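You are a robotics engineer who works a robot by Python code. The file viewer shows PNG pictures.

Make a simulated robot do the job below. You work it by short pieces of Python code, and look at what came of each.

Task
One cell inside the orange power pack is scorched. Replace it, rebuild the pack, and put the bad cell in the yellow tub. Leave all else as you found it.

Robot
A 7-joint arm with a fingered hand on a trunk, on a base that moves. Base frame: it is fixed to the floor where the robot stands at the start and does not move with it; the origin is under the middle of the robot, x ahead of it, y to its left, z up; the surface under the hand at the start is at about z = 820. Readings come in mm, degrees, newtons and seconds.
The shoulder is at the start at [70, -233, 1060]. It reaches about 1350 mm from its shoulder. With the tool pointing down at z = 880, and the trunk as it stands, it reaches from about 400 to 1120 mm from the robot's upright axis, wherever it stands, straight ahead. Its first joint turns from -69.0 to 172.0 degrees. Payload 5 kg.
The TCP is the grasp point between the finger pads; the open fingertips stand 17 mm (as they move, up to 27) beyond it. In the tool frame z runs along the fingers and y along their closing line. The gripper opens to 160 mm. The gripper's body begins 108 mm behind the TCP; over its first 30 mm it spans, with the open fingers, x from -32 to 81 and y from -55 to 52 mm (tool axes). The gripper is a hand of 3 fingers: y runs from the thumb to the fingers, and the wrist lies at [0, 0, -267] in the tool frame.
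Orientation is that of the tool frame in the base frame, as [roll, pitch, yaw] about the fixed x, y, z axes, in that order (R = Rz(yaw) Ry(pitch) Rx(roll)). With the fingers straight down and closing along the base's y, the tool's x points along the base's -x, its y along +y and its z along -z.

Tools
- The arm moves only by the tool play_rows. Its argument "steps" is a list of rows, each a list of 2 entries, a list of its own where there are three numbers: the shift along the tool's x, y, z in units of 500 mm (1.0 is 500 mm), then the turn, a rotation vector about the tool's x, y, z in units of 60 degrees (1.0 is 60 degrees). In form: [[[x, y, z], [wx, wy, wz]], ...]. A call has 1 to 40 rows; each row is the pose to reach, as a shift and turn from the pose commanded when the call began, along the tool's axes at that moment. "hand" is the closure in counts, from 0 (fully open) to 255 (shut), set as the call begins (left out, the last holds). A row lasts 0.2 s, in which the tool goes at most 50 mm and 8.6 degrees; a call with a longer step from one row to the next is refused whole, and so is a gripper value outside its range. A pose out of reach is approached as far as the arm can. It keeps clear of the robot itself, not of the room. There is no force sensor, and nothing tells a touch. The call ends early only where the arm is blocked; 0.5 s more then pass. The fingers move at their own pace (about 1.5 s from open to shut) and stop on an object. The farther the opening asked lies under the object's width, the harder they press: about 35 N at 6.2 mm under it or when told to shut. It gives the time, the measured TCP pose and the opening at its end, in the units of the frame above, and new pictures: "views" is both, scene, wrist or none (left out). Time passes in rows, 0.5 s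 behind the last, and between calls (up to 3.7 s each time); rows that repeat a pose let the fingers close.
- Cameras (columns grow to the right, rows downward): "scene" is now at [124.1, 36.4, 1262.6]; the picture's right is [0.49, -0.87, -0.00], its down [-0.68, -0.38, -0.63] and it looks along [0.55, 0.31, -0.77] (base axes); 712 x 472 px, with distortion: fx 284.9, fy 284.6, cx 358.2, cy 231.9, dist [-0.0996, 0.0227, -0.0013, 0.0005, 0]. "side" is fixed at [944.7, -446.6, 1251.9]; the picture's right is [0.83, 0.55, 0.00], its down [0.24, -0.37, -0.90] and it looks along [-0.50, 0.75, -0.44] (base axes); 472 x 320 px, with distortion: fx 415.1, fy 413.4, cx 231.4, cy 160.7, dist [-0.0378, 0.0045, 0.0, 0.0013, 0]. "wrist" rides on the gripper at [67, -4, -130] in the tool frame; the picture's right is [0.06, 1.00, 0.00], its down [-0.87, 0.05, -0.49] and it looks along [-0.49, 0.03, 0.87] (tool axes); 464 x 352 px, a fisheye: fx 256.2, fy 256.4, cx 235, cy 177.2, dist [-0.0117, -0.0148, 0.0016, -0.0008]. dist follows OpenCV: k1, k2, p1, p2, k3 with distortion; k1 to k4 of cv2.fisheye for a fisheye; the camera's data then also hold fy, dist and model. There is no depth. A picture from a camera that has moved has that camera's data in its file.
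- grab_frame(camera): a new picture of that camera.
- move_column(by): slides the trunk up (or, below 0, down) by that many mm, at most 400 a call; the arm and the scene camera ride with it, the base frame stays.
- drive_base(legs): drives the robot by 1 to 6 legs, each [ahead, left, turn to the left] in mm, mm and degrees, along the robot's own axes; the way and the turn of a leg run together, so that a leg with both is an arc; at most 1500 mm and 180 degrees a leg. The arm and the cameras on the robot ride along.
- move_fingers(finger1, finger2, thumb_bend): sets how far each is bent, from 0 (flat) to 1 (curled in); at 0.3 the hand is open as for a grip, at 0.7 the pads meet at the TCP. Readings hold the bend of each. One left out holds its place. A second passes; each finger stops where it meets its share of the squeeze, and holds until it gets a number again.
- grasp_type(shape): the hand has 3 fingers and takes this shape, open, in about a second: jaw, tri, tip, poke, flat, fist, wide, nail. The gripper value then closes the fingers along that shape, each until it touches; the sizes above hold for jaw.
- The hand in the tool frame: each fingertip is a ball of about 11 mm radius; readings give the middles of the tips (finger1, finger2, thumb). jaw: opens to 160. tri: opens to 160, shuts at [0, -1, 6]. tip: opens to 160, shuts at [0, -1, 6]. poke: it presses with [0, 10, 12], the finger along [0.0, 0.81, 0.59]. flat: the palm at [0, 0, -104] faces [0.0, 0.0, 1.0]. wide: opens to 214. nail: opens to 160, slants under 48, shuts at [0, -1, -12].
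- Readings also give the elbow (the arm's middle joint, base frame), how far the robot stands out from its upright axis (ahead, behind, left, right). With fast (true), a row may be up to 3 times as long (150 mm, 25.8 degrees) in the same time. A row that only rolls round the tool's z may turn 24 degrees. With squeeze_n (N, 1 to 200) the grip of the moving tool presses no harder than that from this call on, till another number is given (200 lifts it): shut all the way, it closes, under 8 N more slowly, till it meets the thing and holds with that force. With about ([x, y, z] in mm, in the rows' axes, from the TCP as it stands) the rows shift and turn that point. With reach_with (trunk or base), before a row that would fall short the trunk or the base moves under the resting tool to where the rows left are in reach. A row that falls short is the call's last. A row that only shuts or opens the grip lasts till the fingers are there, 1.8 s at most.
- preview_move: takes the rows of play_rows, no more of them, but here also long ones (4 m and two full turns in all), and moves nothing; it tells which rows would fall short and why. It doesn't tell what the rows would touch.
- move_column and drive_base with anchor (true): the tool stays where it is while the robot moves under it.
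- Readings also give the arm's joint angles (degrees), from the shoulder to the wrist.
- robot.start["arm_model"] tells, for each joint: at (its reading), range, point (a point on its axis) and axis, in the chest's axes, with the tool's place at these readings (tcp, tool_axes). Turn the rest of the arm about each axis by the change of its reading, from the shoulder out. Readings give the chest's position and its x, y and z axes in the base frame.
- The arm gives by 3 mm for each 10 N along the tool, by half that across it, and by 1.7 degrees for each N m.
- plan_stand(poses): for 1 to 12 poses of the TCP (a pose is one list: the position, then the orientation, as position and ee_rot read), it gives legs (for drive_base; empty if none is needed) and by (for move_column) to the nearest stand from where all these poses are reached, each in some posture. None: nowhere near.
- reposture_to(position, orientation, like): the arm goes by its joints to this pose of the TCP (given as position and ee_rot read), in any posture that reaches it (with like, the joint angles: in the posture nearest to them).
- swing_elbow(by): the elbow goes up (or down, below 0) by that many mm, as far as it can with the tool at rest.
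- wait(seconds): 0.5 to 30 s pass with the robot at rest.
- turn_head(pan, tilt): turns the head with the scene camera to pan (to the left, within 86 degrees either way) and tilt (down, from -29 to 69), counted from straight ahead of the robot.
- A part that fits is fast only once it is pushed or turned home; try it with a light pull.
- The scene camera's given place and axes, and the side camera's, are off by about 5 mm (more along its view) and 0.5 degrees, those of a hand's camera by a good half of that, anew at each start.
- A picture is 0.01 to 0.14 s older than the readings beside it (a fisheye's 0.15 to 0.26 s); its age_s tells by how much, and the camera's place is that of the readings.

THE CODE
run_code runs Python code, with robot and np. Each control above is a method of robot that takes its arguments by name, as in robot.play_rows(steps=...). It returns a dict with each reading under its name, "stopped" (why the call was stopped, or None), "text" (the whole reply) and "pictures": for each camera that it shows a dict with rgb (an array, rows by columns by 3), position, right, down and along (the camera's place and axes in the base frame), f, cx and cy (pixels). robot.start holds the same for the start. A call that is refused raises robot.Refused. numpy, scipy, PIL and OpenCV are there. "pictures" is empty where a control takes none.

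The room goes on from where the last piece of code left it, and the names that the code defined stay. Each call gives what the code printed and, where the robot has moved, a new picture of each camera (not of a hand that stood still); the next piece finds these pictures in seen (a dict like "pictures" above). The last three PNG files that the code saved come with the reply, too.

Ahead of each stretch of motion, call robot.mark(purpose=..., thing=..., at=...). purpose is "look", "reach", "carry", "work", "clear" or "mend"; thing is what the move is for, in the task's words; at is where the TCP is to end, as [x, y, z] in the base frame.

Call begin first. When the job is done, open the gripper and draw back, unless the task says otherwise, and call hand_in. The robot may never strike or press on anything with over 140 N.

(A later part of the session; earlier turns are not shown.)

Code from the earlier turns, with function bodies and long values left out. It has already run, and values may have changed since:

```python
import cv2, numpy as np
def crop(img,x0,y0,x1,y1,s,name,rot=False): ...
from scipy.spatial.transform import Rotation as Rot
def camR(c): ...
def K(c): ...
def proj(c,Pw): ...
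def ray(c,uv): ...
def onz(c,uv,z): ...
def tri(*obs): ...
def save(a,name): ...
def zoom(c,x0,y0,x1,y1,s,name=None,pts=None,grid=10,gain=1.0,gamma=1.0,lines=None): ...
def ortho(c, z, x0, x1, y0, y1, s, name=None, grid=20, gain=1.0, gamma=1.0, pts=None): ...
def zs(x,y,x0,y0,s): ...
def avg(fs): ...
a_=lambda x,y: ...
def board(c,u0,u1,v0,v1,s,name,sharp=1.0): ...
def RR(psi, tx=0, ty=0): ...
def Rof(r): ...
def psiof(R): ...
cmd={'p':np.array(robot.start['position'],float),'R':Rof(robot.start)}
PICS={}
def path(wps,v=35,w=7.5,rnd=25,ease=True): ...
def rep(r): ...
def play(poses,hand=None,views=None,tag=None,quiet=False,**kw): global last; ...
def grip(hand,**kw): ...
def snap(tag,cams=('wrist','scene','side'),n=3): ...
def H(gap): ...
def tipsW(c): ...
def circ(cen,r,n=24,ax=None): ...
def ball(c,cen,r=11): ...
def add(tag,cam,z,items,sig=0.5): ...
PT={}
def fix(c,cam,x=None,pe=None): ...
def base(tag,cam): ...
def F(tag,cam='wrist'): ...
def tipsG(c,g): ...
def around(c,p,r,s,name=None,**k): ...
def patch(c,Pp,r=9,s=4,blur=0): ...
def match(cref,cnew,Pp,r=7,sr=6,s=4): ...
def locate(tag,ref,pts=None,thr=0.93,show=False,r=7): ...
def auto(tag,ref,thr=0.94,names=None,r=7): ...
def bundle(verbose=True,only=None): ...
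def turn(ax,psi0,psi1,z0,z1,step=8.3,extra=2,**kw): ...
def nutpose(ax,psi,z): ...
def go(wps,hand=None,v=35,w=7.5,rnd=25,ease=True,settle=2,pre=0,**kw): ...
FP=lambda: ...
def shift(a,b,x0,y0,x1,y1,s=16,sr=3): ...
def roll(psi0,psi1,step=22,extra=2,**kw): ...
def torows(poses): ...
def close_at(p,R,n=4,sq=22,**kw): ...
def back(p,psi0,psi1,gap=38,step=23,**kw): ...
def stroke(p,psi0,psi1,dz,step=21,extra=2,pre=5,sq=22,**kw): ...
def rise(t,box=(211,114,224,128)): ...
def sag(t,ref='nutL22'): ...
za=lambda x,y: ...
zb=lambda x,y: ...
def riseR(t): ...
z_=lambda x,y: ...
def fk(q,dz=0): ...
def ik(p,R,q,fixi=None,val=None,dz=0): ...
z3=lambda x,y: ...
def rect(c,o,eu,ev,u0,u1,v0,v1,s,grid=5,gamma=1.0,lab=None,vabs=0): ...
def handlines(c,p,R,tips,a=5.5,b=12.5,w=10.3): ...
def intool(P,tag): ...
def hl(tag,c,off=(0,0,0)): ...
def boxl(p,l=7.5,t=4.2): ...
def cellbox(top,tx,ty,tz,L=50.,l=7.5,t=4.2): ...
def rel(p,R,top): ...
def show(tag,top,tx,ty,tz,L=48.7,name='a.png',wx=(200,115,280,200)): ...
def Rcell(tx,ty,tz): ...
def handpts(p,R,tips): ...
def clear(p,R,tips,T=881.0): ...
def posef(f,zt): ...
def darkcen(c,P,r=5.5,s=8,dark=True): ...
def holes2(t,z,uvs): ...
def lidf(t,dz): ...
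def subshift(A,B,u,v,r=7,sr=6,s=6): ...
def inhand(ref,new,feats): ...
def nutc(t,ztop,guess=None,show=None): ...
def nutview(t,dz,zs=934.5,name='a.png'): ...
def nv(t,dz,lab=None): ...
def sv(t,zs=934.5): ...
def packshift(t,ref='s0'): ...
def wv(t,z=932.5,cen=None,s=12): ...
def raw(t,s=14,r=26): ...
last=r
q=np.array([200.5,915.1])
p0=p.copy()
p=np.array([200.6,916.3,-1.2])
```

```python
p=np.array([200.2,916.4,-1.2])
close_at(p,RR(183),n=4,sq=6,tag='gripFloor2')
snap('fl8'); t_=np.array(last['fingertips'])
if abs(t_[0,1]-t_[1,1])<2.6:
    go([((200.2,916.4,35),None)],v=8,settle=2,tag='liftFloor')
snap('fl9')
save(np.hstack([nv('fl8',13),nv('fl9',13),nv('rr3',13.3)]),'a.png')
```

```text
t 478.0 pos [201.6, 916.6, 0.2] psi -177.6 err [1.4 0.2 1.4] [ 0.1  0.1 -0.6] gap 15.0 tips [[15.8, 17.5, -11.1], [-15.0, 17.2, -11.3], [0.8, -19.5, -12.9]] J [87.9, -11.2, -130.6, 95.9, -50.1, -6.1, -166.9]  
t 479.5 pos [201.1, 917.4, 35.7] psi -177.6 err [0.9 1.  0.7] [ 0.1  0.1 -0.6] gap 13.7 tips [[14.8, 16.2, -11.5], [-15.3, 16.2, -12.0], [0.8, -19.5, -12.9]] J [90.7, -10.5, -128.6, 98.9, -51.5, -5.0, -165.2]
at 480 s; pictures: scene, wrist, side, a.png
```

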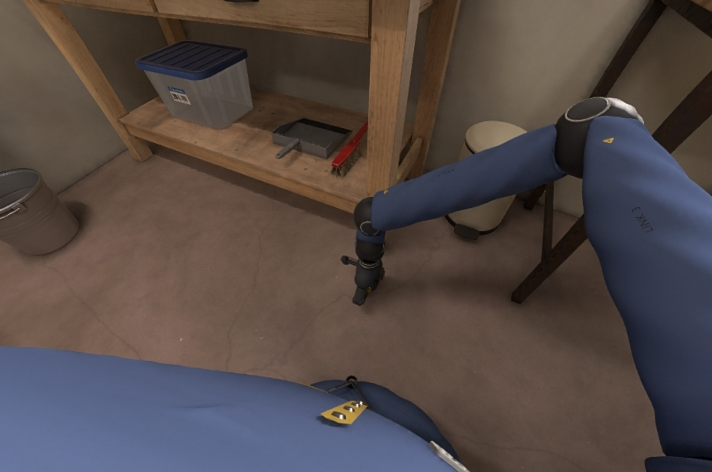

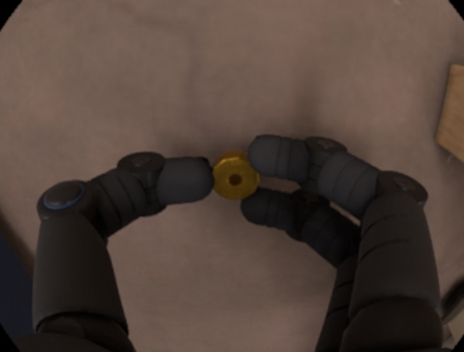

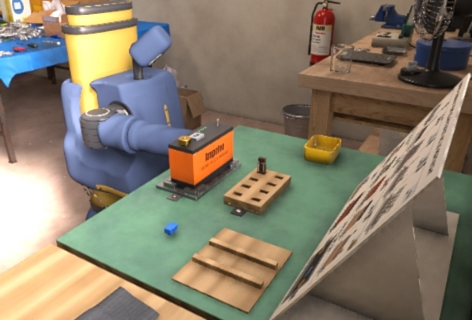

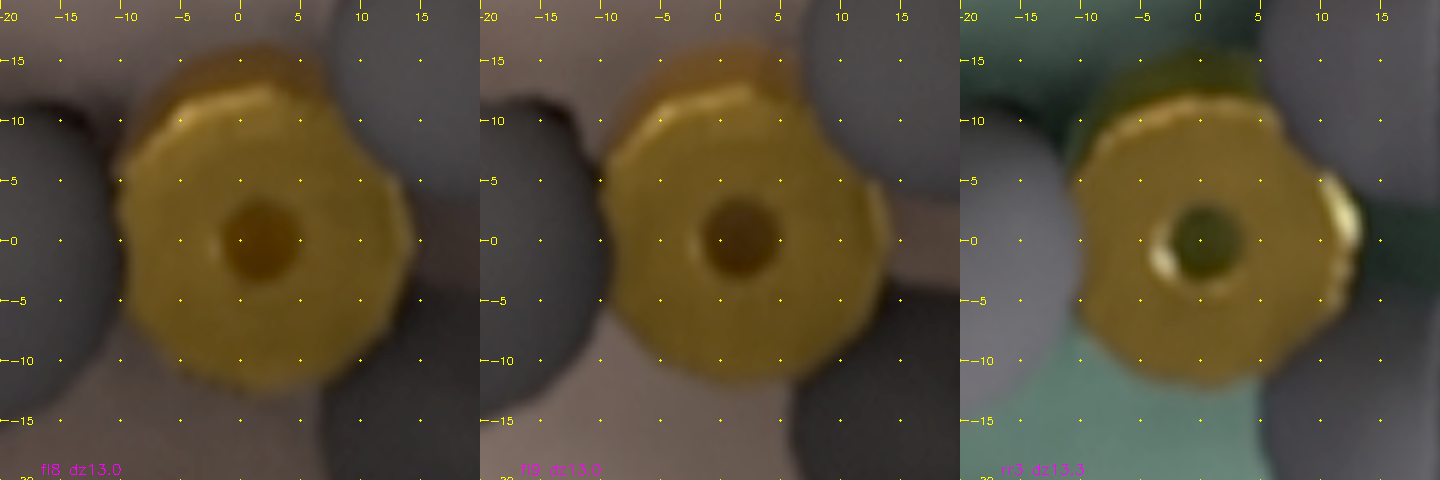

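```python
robot.mark(purpose="mend",thing="left nut",at=[450,238,1000])
wp=[((160,930,150),None),((129,937,620),None)]
print(robot.preview_move(steps=torows(path(wp,v=28,rnd=80)))['text'])
go(wp,v=28,rnd=80,settle=2,tag='upFloor'); print(last['elbow'],last['chest position'],last['trunk travel left (down, up)'])
snap('fl10')
save(np.hstack([nv('fl9',13),nv('fl10',13)]),'a.png')
```

```text
every row is in reach
fingertips at the last pose, as now bent (base frame): [[146.0, 955.0, 633.0], [146.0, 925.0, 633.0], [109.0, 938.0, 634.0]]
t 485.3 pos [129.7, 939.5, 621.6] psi -177.6 err [0.7 2.5 1.6] [ 0.1  0.1 -0.6] gap 13.5 tips [[14.8, 16.2, -11.5], [-15.3, 16.2, -12.0], [0.8, -19.5, -12.9]] J [133.5, -0.1, -92.7, 112.4, -67.9, 38.4, -153.5]  
[153.2, 506.1, 1064.9] [-322.2, 701.1, 678.7] [-70.0, 870.0]
at 485 s; pictures: scene, wrist, side, a.png
```

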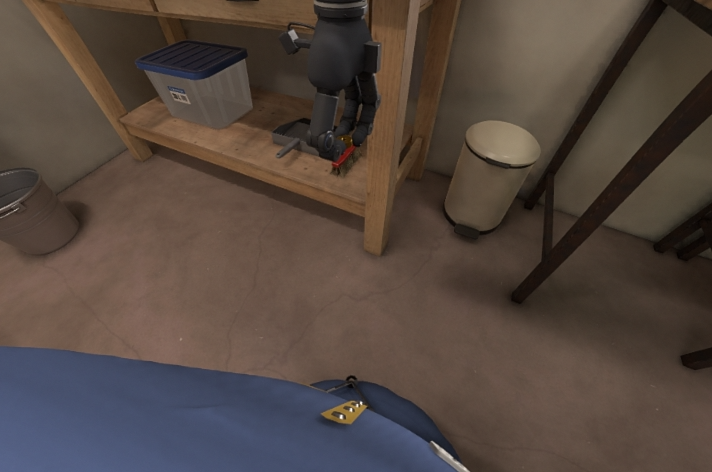

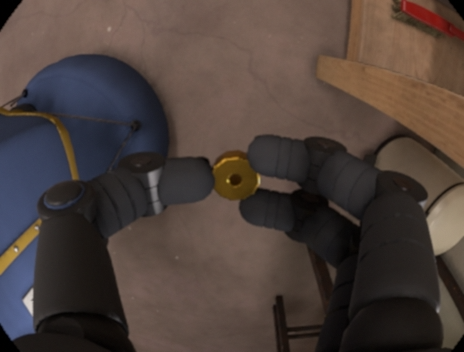

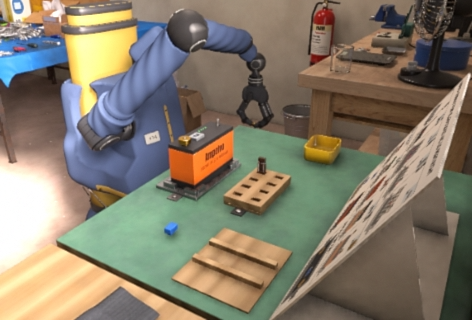

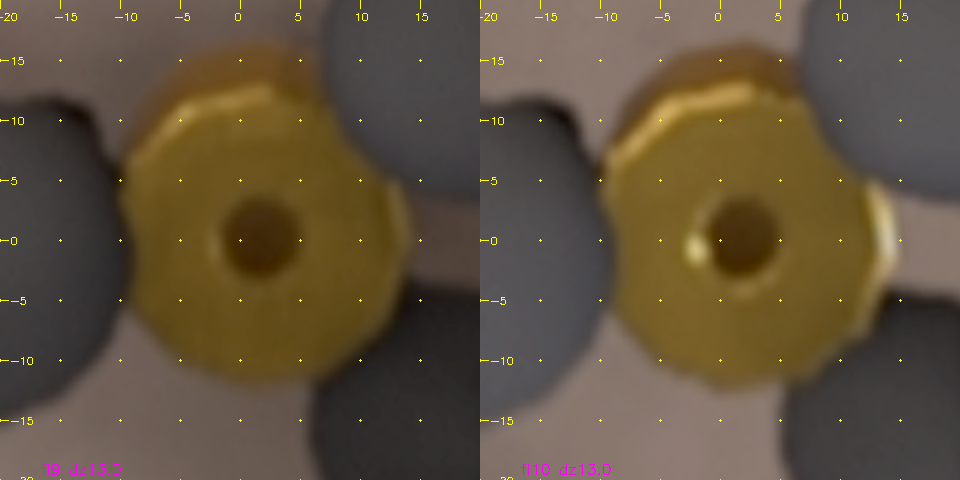

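```python
e0=np.array(last['position'])-cmd['p']
r=robot.move_column(by=380); last=r; print(r['position'],r['robot x, y, heading'],r['fingertips'],r['finger_gap'],r['trunk travel left (down, up)'])
if r['finger_gap']>10:
    x,y,h=r['robot x, y, heading']
    d=Rot.from_euler('z',-h,degrees=True).as_matrix()[:2,:2]@np.array([1.5-x,-3.2-y])
    r=robot.drive_base(legs=[[float(d[0]),float(d[1]),0.0]]); last=r; print(r['text'])
cmd['p']=np.array(last['position'])-np.array([-0.7,0.5,1.0])
snap('bk1')
save(np.hstack([nv('fl10',13),nv('bk1',13)]),'a.png')
```

```text
[129.7, 939.9, 1000.6] [-320.8, 698.9, -0.1] [[14.8, 16.2, -11.5], [-15.3, 16.2, -12.0], [0.8, -19.5, -12.9]] 13.4 [-450.0, 490.0]
t: 494.6
position: [451.6, 233.3, 1001.6]
ee_rot: [-179.9, -0.1, 92.5]
finger_gap: 13.4
shape: nail
bend: [0.72, 0.72, 0.57]
fingertips: [[14.8, 16.2, -11.5], [-15.3, 16.2, -12.0], [0.8, -19.5, -12.9]]
joint angles: [134.0, -0.1, -93.0, 112.5, -67.2, 38.7, -153.2]
elbow: [472.0, -200.5, 1446.6]
trunk travel left (down, up): [-449.0, 491.0]
robot x, y, heading: [-1.2, -4.1, -0.2]
stands out: [575.0, 280.0, 329.0, 303.0]
chest position: [0.1, -5.0, 1058.8]
chest axes: [[1.0, -0.0035, -0.0035], [0.0035, 1.0, 0.0006], [0.0035, -0.0006, 1.0]]
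head pan, tilt: [29.5, 50.7]
at 495 s; pictures: scene, wrist, side, a.png
```

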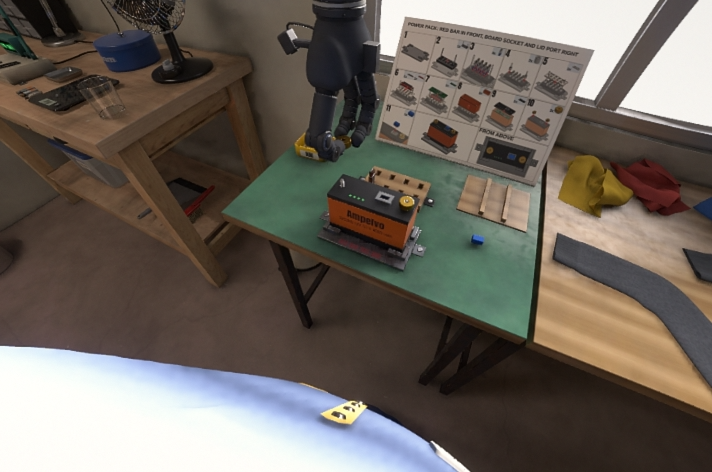

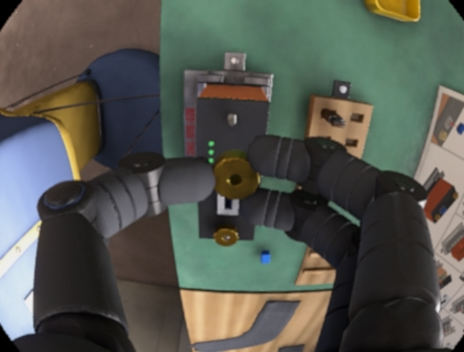

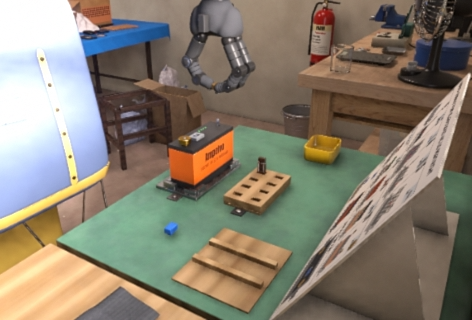

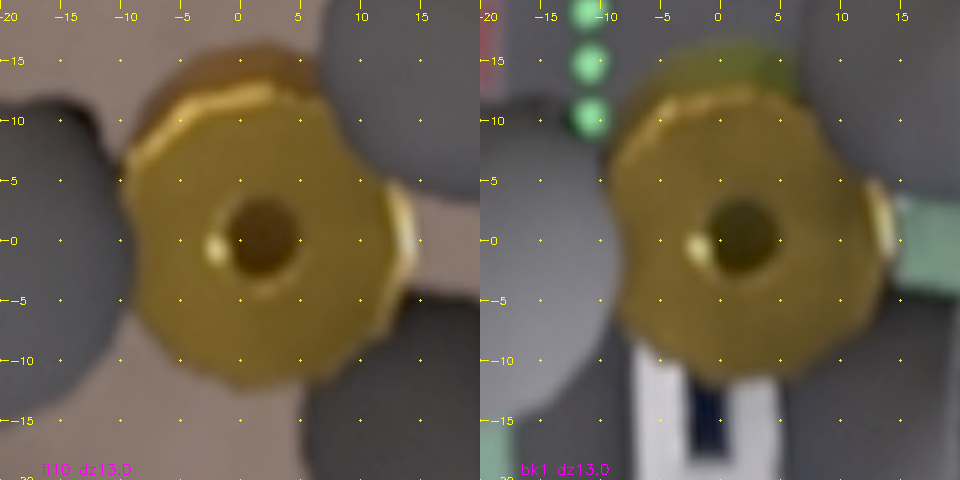

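```python
print({k:np.round(v,1).tolist() for k,v in PT.items()})
for ref in ['rr5','rr6','s0','rn3']:
    try: x,c=locate('bk1',ref,show=True,thr=.88)
    except Exception as e: print(ref,e)
save(np.hstack([ortho(F(t),820,380,660,60,340,2.6,grid=20,gamma=.8) for t in ['bk1','rr5']]),'a.png')
save(np.hstack([ortho(F('bk1'),z,432,472,218,258,12,grid=5,gamma=.7) for z in [920.3,934.5]]),'b.png')
```

```text
{'boltR': [459.0, 76.5, 824.2], 'hB1': [610.0, 135.7, 839.7], 'hB3': [606.1, 203.5, 840.0], 'hB4': [604.5, 237.2, 840.3], 'hF1': [570.2, 133.7, 839.5], 'hF2': [568.4, 167.6, 839.8], 'hF3': [566.3, 201.1, 840.0], 'hF4': [564.7, 235.2, 840.2], 'led1': [435.6, 188.7, 920.8], 'led2': [434.9, 196.8, 920.7], 'led3': [434.5, 204.8, 920.8], 'led4': [434.1, 212.6, 921.1], 'lidBL': [478.4, 253.8, 920.4], 'lidBR': [486.3, 104.3, 919.7], 'lidFL': [418.5, 251.1, 920.3], 'lidFR': [427.7, 100.7, 919.5], 'nutL': [449.4, 237.4, 934.5], 'nutR': [456.4, 117.1, 934.5], 'plug': [454.3, 156.3, 937.2], 'rackBL': [623.1, 257.9, 839.9], 'rackBR': [631.3, 117.9, 839.6], 'rboltL': [582.4, 267.3, 827.5], 'rboltR': [592.2, 103.9, 825.0], 'restBL': [729.5, 53.1, 823.8], 'restBR': [737.9, -95.9, 822.5], 'restFL': [600.0, 46.1, 823.1], 'restFR': [608.4, -103.2, 823.0], 'baseBRb': [501.1, 93.3, 819.6], 'rackFL': [543.4, 252.9, 841.3], 'rackFR': [551.0, 114.1, 839.0], 'rackFRb': [551.4, 114.9, 820.7], 'railLBl': [726.9, 6.9, 833.2], 'railLBr': [727.4, -1.6, 832.2], 'railLFl': [608.1, -0.1, 834.0], 'railLFr': [608.6, -9.4, 833.0], 'railRFl': [610.5, -48.0, 833.9], 'railRFr': [611.1, -57.3, 833.3]}
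TCP off cmd [-2.48 -1.52  3.85] rot [0.27 0.82 0.41] n 5 inl 4 {'hB3': 0.5, 'hB4': 0.1, 'lidBR': 6.4, 'plug': 0.1, 'rackBL': 0.1}
TCP off cmd [-2.88 -1.23  3.99] rot [0.39 0.66 0.28] n 4 inl 4 {'hB3': 0.5, 'hB4': 0.2, 'plug': 0.1, 'rackBL': 0.2}
TCP off cmd [-0.52  0.54 -0.85] rot [ 0.13  0.03 -0.4 ] n 7 inl 6 {'lidFR': 0.2, 'plug': 3.3, 'rboltL': 0.1, 'restFR': 0.2, 'railLFl': 0.3, 'railLFr': 0.3, 'railRFl': 0.1}
TCP off cmd [-0.6   0.34 -0.85] rot [ 0.18  0.01 -0.38] n 7 inl 6 {'lidFR': 0.2, 'plug': 3.3, 'rboltL': 0.1, 'restFR': 0.2, 'railLFl': 0.3, 'railLFr': 0.4, 'railRFl': 0.1}
at 495 s; pictures: a.png, b.png
```

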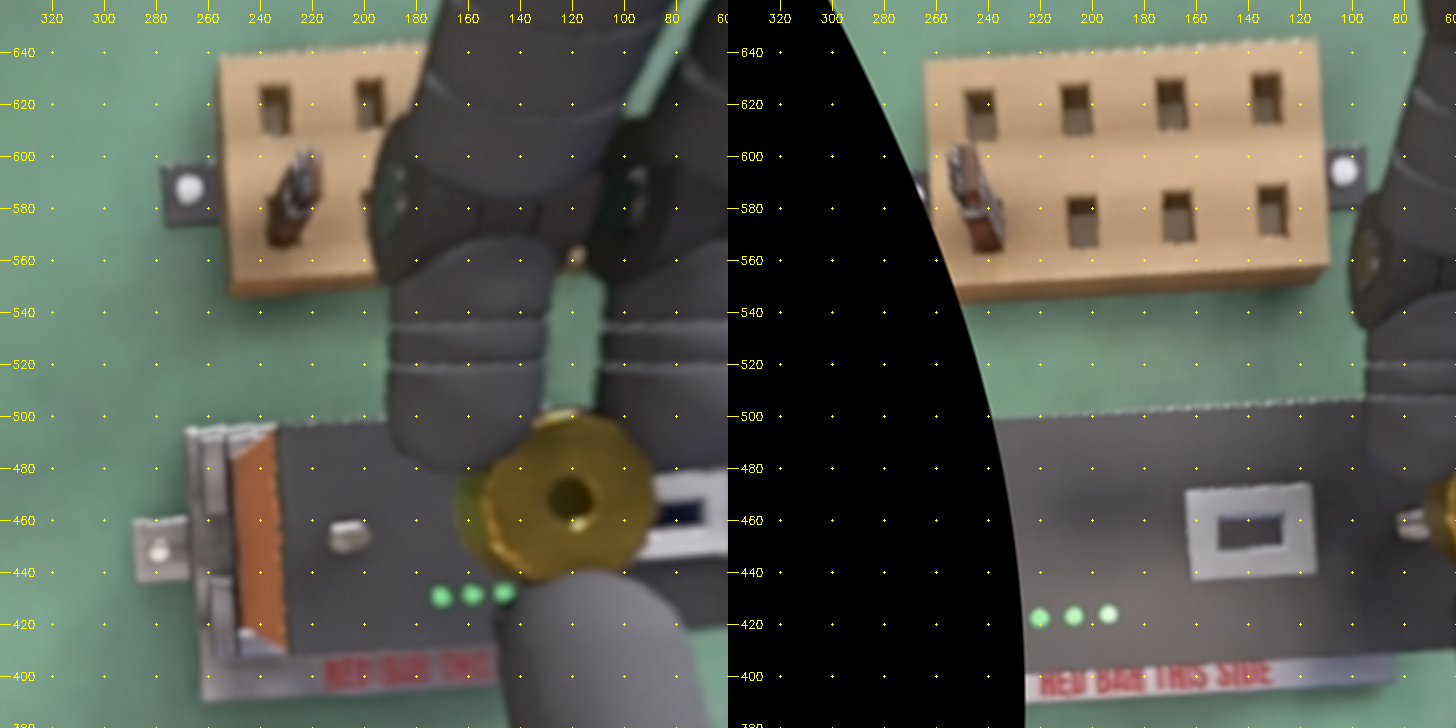

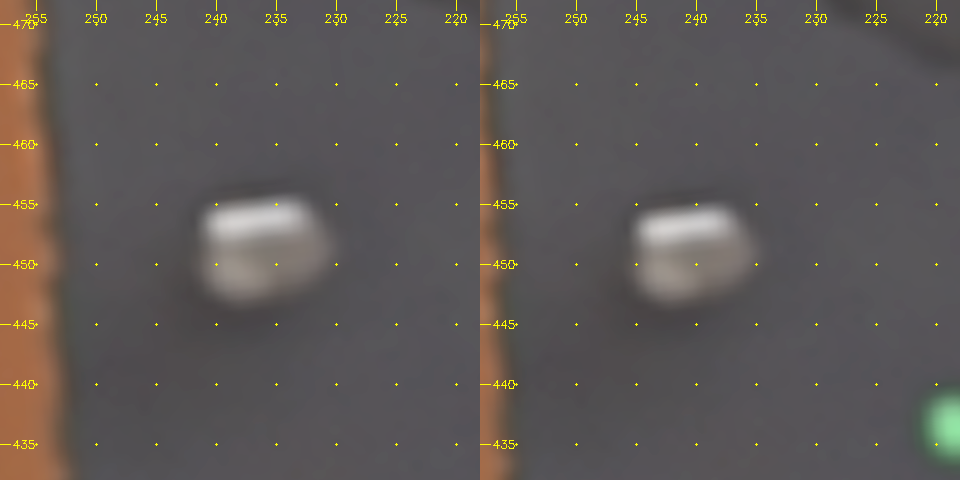

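```python
cmd['p']=cmd['p']+[-0.55,0.45,-0.85]; cmd['R']=RR(182.6)
robot.mark(purpose="carry",thing="left nut",at=[449,237.3,923])
wp=[((449,237.3,962),RR(200)),((449,237.3,950),RR(200),8)]
print(robot.preview_move(steps=torows(path(wp,v=15)))['text'])
go(wp,v=15,settle=3,tag='overStudL')
snap('bk2')
locate('bk2','s0',show=True)
def sb(t,z=920.3):
    cp=PICS[t]['wrist']['cp']; cR=PICS[t]['wrist']['cR']
    return rect(F(t),np.r_[cp[:2],z],cR[:,1],cR[:,0],-20,20,-20,20,12,grid=5,gamma=.6,lab=t+' lid')
save(np.vstack([np.hstack([nv('bk2',13),sb('bk2'),around(F('bk2','side'),cmd['p'],20,12,gamma=.8,grid=0)]),np.hstack([nv('rr5',13.3),sb('rr5'),around(F('rr5','side'),PICS['rr5']['wrist']['cp'],20,12,gamma=.8,grid=0)])]),'a.png')
```

```text
every row is in reach
fingertips at the last pose, as now bent (base frame): [[459.0, 257.0, 963.0], [468.0, 228.0, 963.0], [429.0, 230.0, 964.0]]
t 496.3 pos [447.8, 237.4, 950.2] psi -160.0 err [-1.2  0.1  0.2] [ 0.32  0.01 -0.  ] gap 13.4 tips [[14.8, 16.2, -11.5], [-15.3, 16.2, -12.0], [0.8, -19.5, -12.9]] J [132.0, -1.6, -95.9, 114.8, -63.5, 34.3, -167.5]  
TCP off cmd [-0.24  0.49 -0.56] rot [ 0.45 -0.28  0.05] n 14 inl 12 {'boltR': 1.9, 'lidBR': 0.9, 'lidFL': 0.2, 'lidFR': 0.3, 'plug': 0.1, 'rboltL': 0.2, 'rboltR': 0.1, 'restBR': 0.2, 'restFL': 0.0, 'rackFR': 0.2, 'railLBr': 0.2, 'railLFl': 0.1, 'railLFr': 0.2, 'railRFl': 0.4}
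at 496 s; pictures: scene, wrist, side, a.png
```

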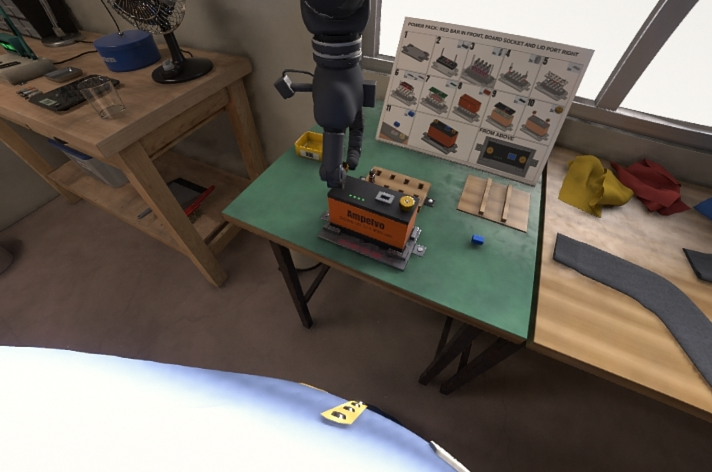

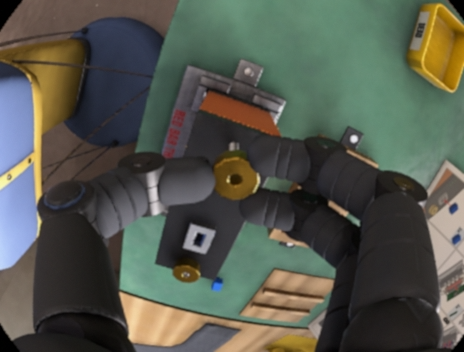

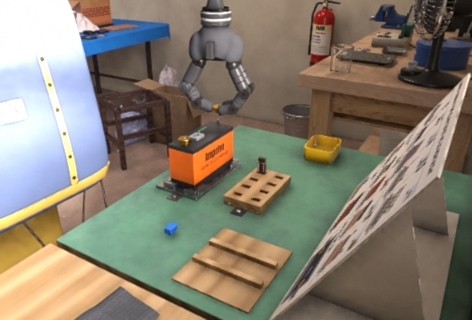

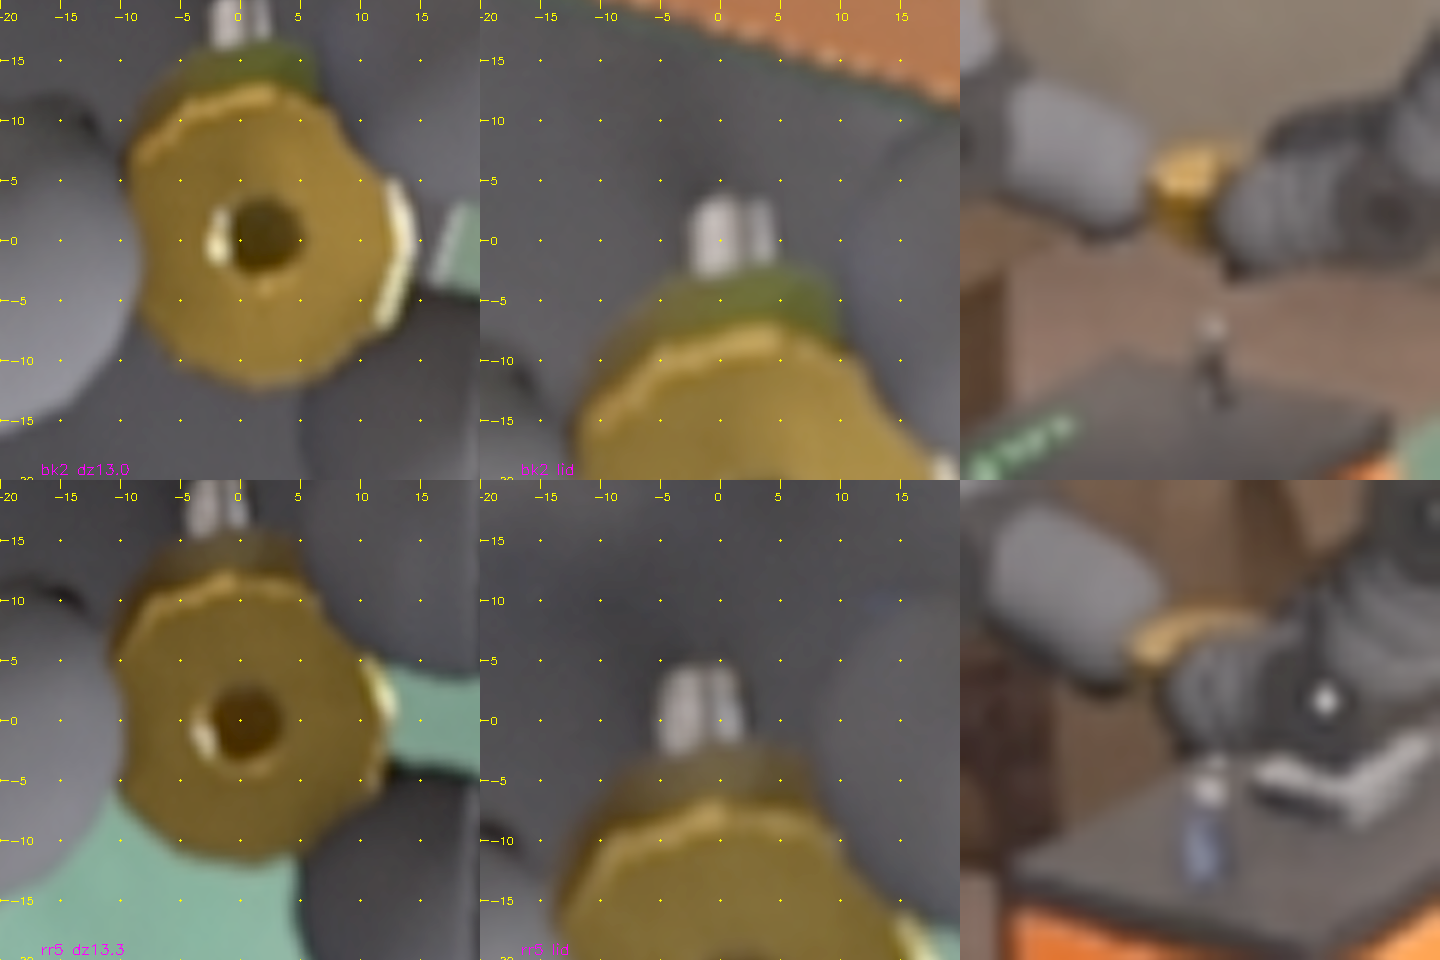

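```python
q=np.array([448.1,236.7]); R=RR(200)
play([(np.r_[448.6,237,946],R)]+[(np.r_[q,z],R) for z in (941.5,937.5,935,933,931.5,930.5,930.5,930.5)],tag='onStudL1')
snap('bk3')
save(np.vstack([np.hstack([nv('bk3',13),nv('bk2',13),around(F('bk3','side'),cmd['p'],20,12,gamma=.8,grid=0)])]),'a.png')
```

```text
t 498.2 pos [447.6, 237.1, 932.4] psi -160.2 err [-0.5  0.4  1.9] [ 0.32  0.01 -0.2 ] gap 13.3 tips [[14.8, 16.2, -11.5], [-15.9, 15.2, -11.8], [0.8, -19.5, -12.9]] J [130.7, -1.9, -96.6, 115.7, -63.0, 32.4, -166.7]
at 498 s; pictures: scene, wrist, side, a.png
```

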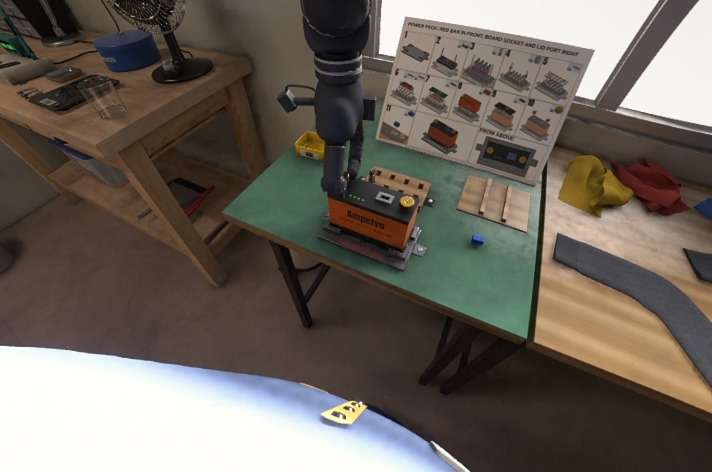

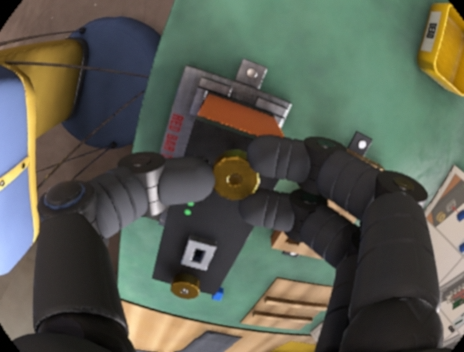

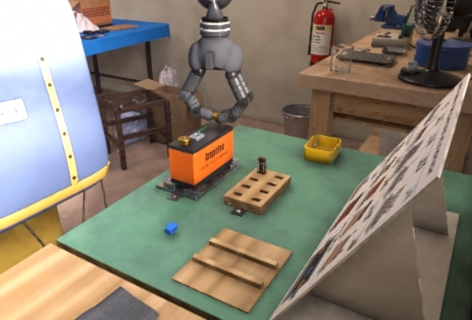

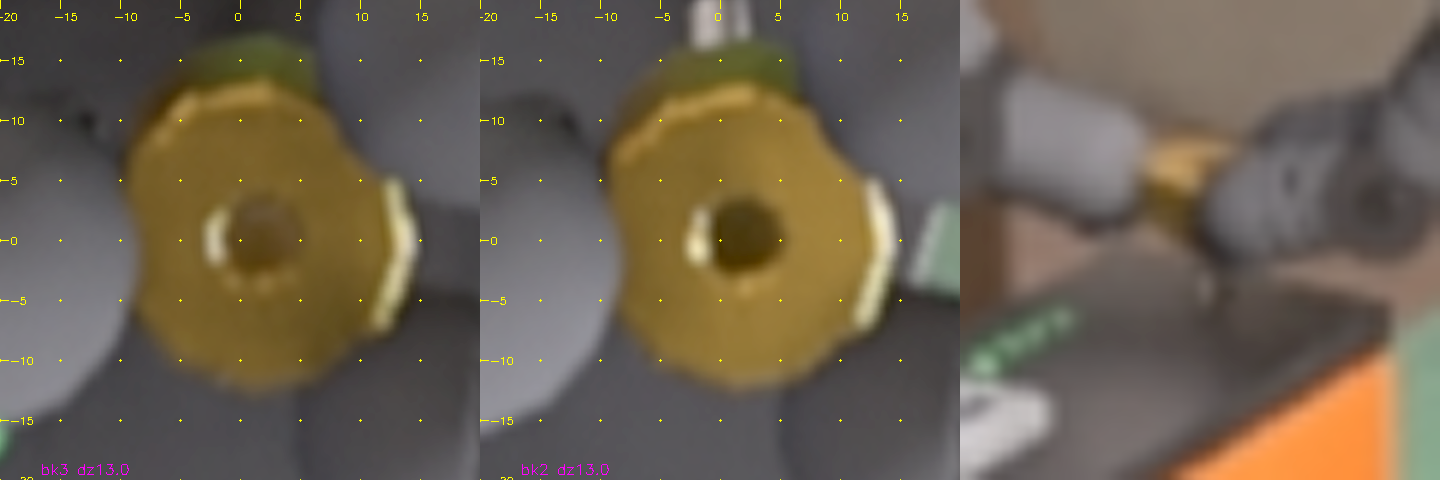

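```python
robot.mark(purpose="work",thing="left nut",at=[450,237.4,922])
AX=q+2.2*RR(200)[:2,1]; print(AX)
play([(np.r_[q,z],RR(200)) for z in (928.5,926,924.2,923,923)],tag='onStudL2')
snap('bk4')
save(np.vstack([np.hstack([nv('bk4',13),sv('bk4'),around(F('bk4','side'),cmd['p'],20,12,gamma=.8,grid=0)])]),'a.png')
```

```text
[450.16732377 237.45244432]
t 499.6 pos [446.1, 237.7, 924.5] psi -160.2 err [-2.   1.   1.5] [ 0.28  0.1  -0.2 ] gap 13.7 tips [[14.8, 16.2, -11.5], [-14.9, 14.5, -12.8], [0.8, -19.5, -12.9]] J [130.2, -2.2, -96.9, 115.9, -62.8, 31.7, -166.5]
at 500 s; pictures: scene, wrist, side, a.png
```

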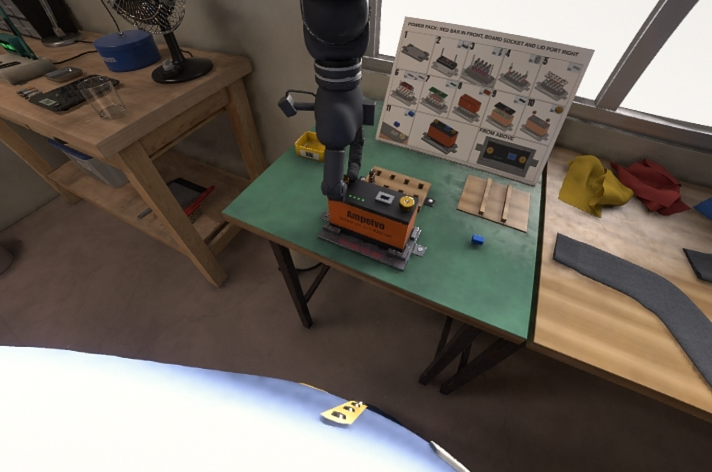

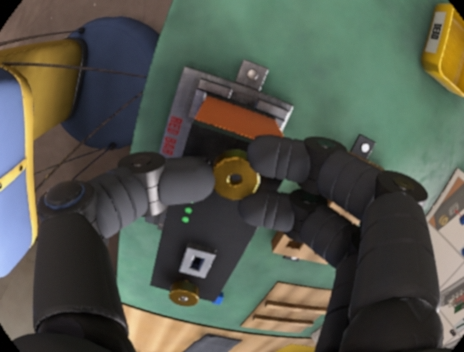

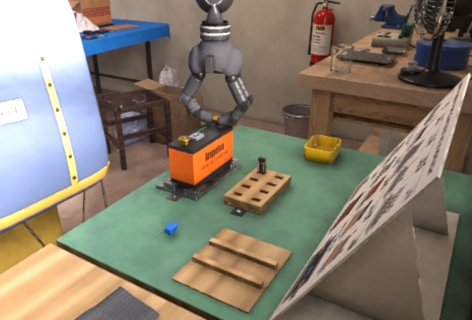

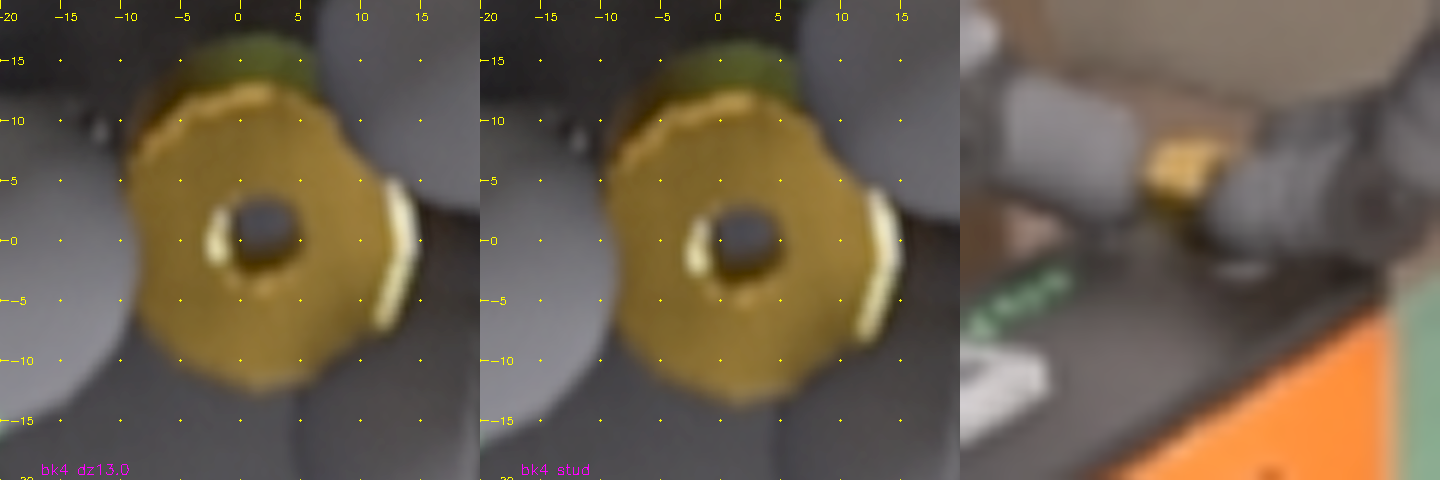

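```python
n=17; a=np.cumsum(np.r_[.35,.7,np.ones(n-3),.45]); a/=a[-1]
ps=[]
for x in a:
    R=RR(200-330*x); ps.append((np.r_[AX-2.0*R[:2,1],922.7-1.1*x],R))
play(ps+[ps[-1]]*2,squeeze_n=10,hand=255,tag='inL1')
snap('bk5'); packshift('bk5')
L=[t for t in PICS if t.startswith('nutL')]
print([(t,PICS[t]['wrist']['cp'][2].round(1),round(psiof(PICS[t]['wrist']['cR']))) for t in L])
save(np.vstack([np.hstack([nv('bk5',13),sv('bk5'),around(F('bk5','side'),cmd['p'],20,12,gamma=.8,grid=0)])]),'a.png')
```

```text
t 503.7 pos [446.7, 236.7, 922.7] psi -130.2 err [-2.2  0.8  1.1] [ 0.19  0.23 -0.2 ] gap 12.9 tips [[14.8, 16.2, -11.5], [-14.9, 14.5, -12.8], [-0.2, -18.5, -13.3]] J [124.3, -2.0, -91.7, 115.3, -71.3, 29.2, 161.7]  
bk5 side corner (-0.06, 0.06) text (-0.19, -0.06) scene text (-1.75, -2.44)
[('nutL1', np.float64(960.0), -115), ('nutL2', np.float64(937.8), -115), ('nutL3', np.float64(937.8), -115), ('nutL4', np.float64(939.5), -115), ('nutL5', np.float64(940.5), -25), ('nutL6', np.float64(944.5), -25), ('nutL7', np.float64(938.0), -25), ('nutL8', np.float64(939.4), -25), ('nutL9', np.float64(939.8), 155), ('nutL10', np.float64(944.0), 155), ('nutL11', np.float64(948.0), 155), ('nutL12', np.float64(978.0), 3), ('nutL13', np.float64(958.0), 3), ('nutL14', np.float64(921.5), 3), ('nutL15', np.float64(921.5), 3), ('nutL16', np.float64(927.5), 3), ('nutL17', np.float64(925.0), 157), ('nutL18', np.float64(925.0), -155), ('nutL19', np.float64(923.5), -155), ('nutL20', np.float64(923.5), -130), ('nutL21', np.float64(922.5), -130), ('nutL22', np.float64(925.5), -155), ('nutL23', np.float64(923.0), -130), ('nutL24', np.float64(926.5), -155), ('nutL25', np.float64(923.9), -130), ('nutL26', np.float64(927.4), -155), ('nutL27', np.float64(942.0), -155), ('nutL28', np.float64(821.3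), -155), ('nutL29', np.float64(879.3), -155)]
at 504 s; pictures: scene, wrist, side, a.png
```

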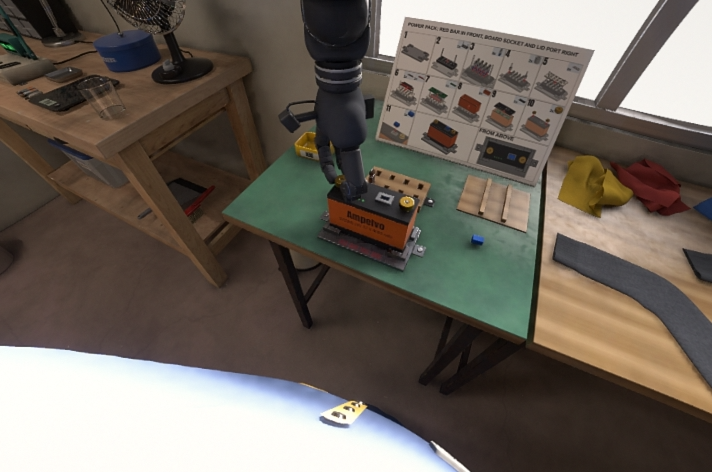

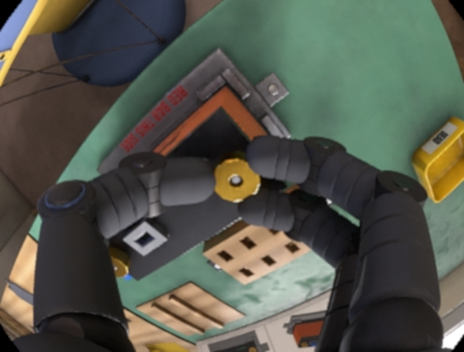

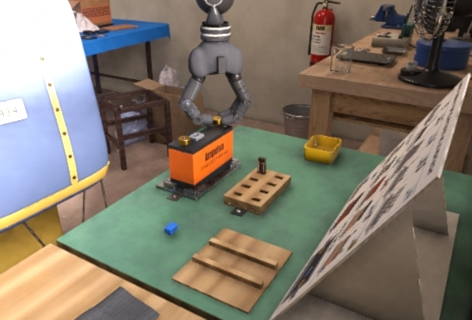

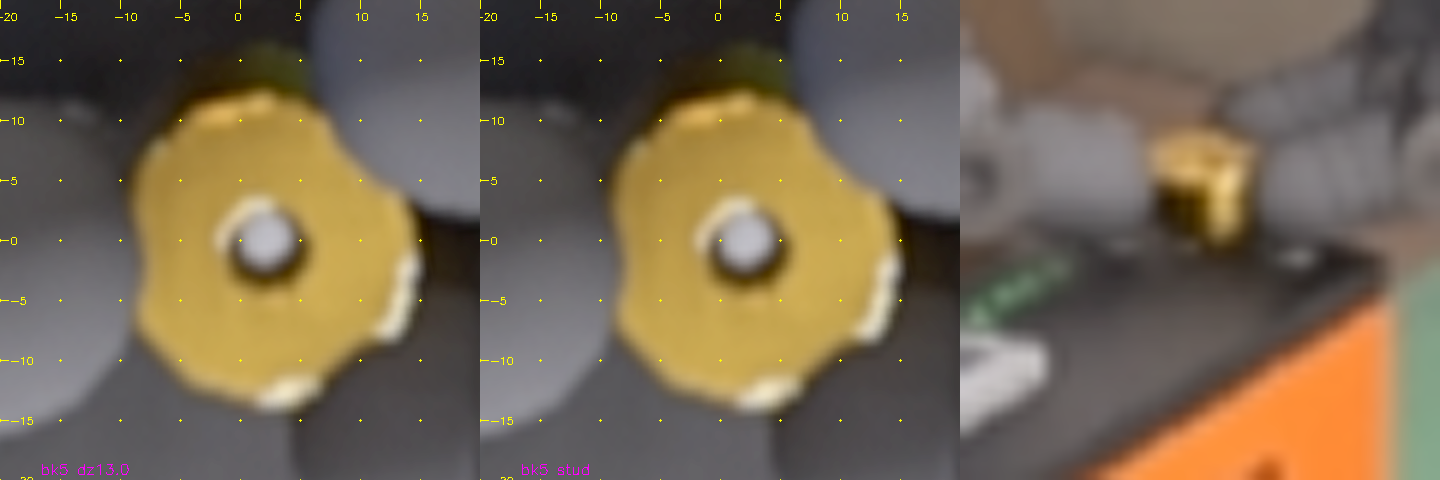

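```python
NL=np.array([450.3,237.6])
p1=np.r_[NL,923.5]
back(p1,-130,200,tag='backL1'); stroke(p1,200,-130,-0.9,sq=16,tag='inL2'); snap('bk6'); packshift('bk6')
def cmpL(ts):
    save(np.hstack([np.vstack([sv(t)[60:420,60:420],around(F(t,'side'),[450.3,237.6,928],15,12,gamma=.8,grid=0)]) for t in ts]),'a.png')
cmpL(['bk5','bk6','nutL25','nutL23','nutL21'])
```

```text
t 508.1 pos [449.0, 238.3, 924.8] psi -159.7 err [-1.3  0.7  1.3] [ 0.03 -0.09  0.3 ] gap 37.8 tips [[15.2, 28.9, -12.7], [-14.2, 28.6, -11.7], [0.1, -31.2, -13.5]] J [153.0, -8.7, -118.2, 117.4, -25.8, 38.8, -157.2]  
t 514.4 pos [449.4, 236.9, 924.6] psi -129.9 err [-0.9 -0.7  2. ] [ 0.15 -0.13  0.1 ] gap 9.6 tips [[15.0, 14.6, -11.0], [-15.0, 11.5, -12.0], [0.1, -21.2, -13.3]] J [124.3, -2.0, -91.7, 115.1, -71.3, 29.0, 161.4]  
bk6 side corner (-0.12, -0.06) text (-0.12, -0.12) scene text (-1.75, -2.31)
at 514 s; pictures: scene, wrist, side, a.png
```

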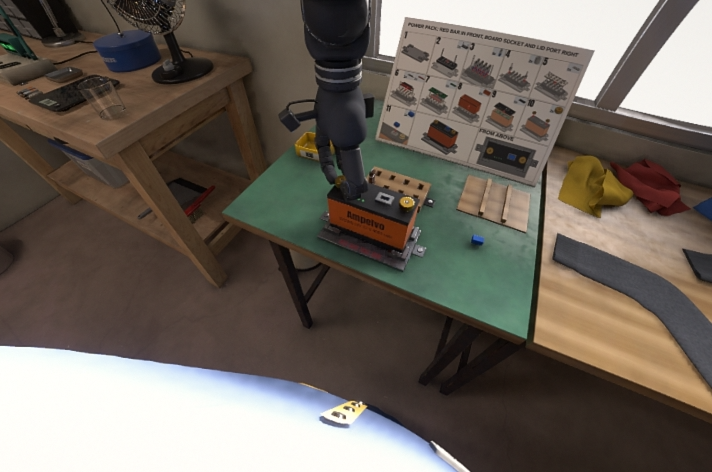

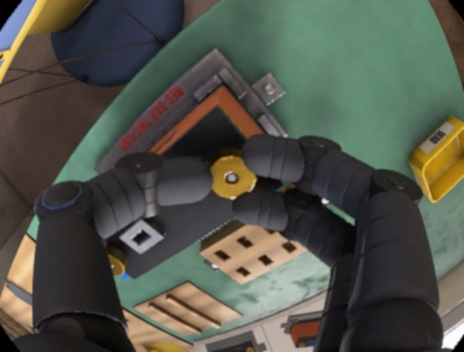

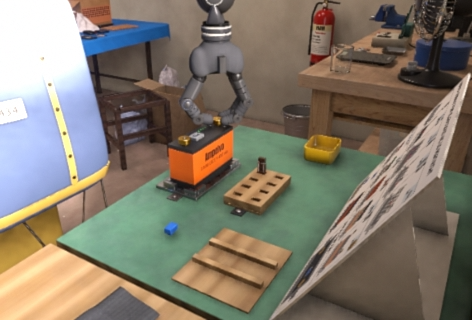

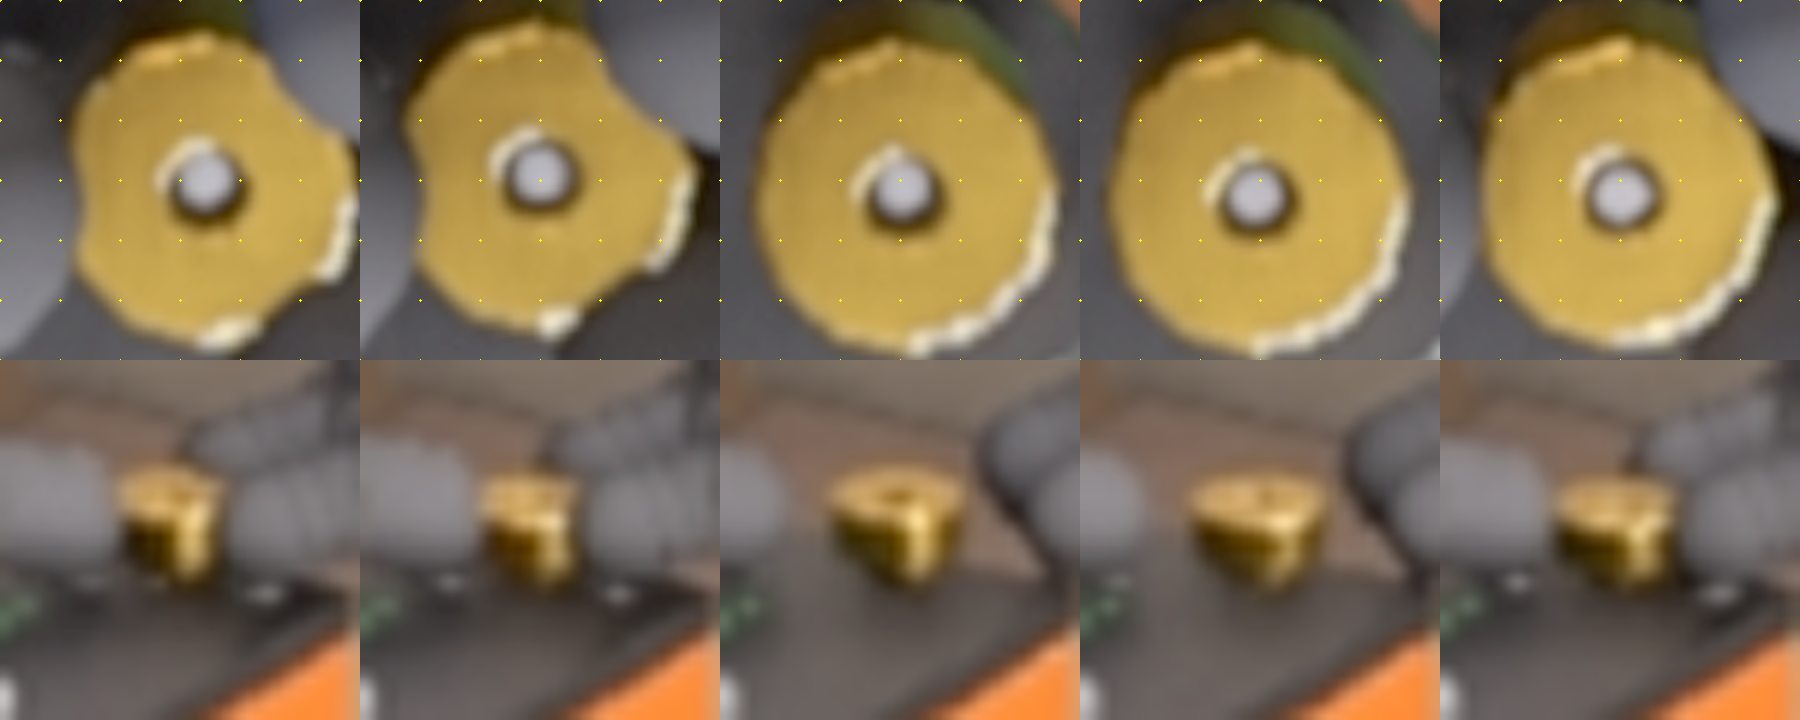

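```python
p1=np.r_[NL,923.0]
back(p1,-130,200,tag='backL2'); stroke(p1,200,-130,-0.9,sq=16,tag='inL3'); snap('bk7'); packshift('bk7')
p1=np.r_[NL,922.7]
back(p1,-130,200,tag='backL3'); stroke(p1,200,-130,-0.8,sq=18,tag='inL4'); snap('bk8'); packshift('bk8')
cmpL(['bk6','bk7','bk8','nutL21','nutL20'])
```

```text
t 519.8 pos [447.7, 236.6, 925.4] psi -160.0 err [-2.6 -1.   2.4] [-0.09 -0.03 -0.  ] gap 38.8 tips [[14.4, 31.2, -12.7], [-14.9, 29.8, -12.4], [0.4, -30.4, -12.7]] J [152.6, -8.6, -117.8, 117.5, -26.6, 38.6, -157.0]  
t 526.3 pos [448.7, 236.8, 923.0] psi -130.0 err [-1.6 -0.8  0.9] [ 0.21  0.09 -0.  ] gap 10.2 tips [[15.3, 15.1, -12.1], [-14.7, 11.9, -11.5], [-0.5, -20.1, -13.5]] J [124.1, -1.9, -91.5, 115.2, -71.4, 29.1, 161.3]  
bk7 side corner (-0.19, 0.19) text (-0.38, 0.0) scene text (-1.5, -2.38)
t 531.8 pos [449.0, 236.7, 923.5] psi -160.0 err [-1.3 -0.9  0.8] [0.31 0.32 0.  ] gap 38.7 tips [[14.2, 29.8, -12.0], [-15.4, 30.1, -12.1], [-0.1, -31.3, -13.2]] J [152.3, -8.4, -117.9, 117.5, -26.5, 38.6, -157.0]  
t 538.2 pos [448.4, 236.9, 922.7] psi -129.9 err [-1.9 -0.7  0.8] [-0.1   0.35  0.1 ] gap 10.3 tips [[15.2, 13.9, -10.9], [-14.7, 13.7, -12.0], [0.9, -20.5, -13.3]] J [124.1, -2.0, -91.6, 115.0, -71.5, 29.4, 161.1]  
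bk8 side corner (-0.19, 0.19) text (-0.38, 0.06) scene text (-1.25, -2.31)
at 538 s; pictures: scene, wrist, side, a.png
```

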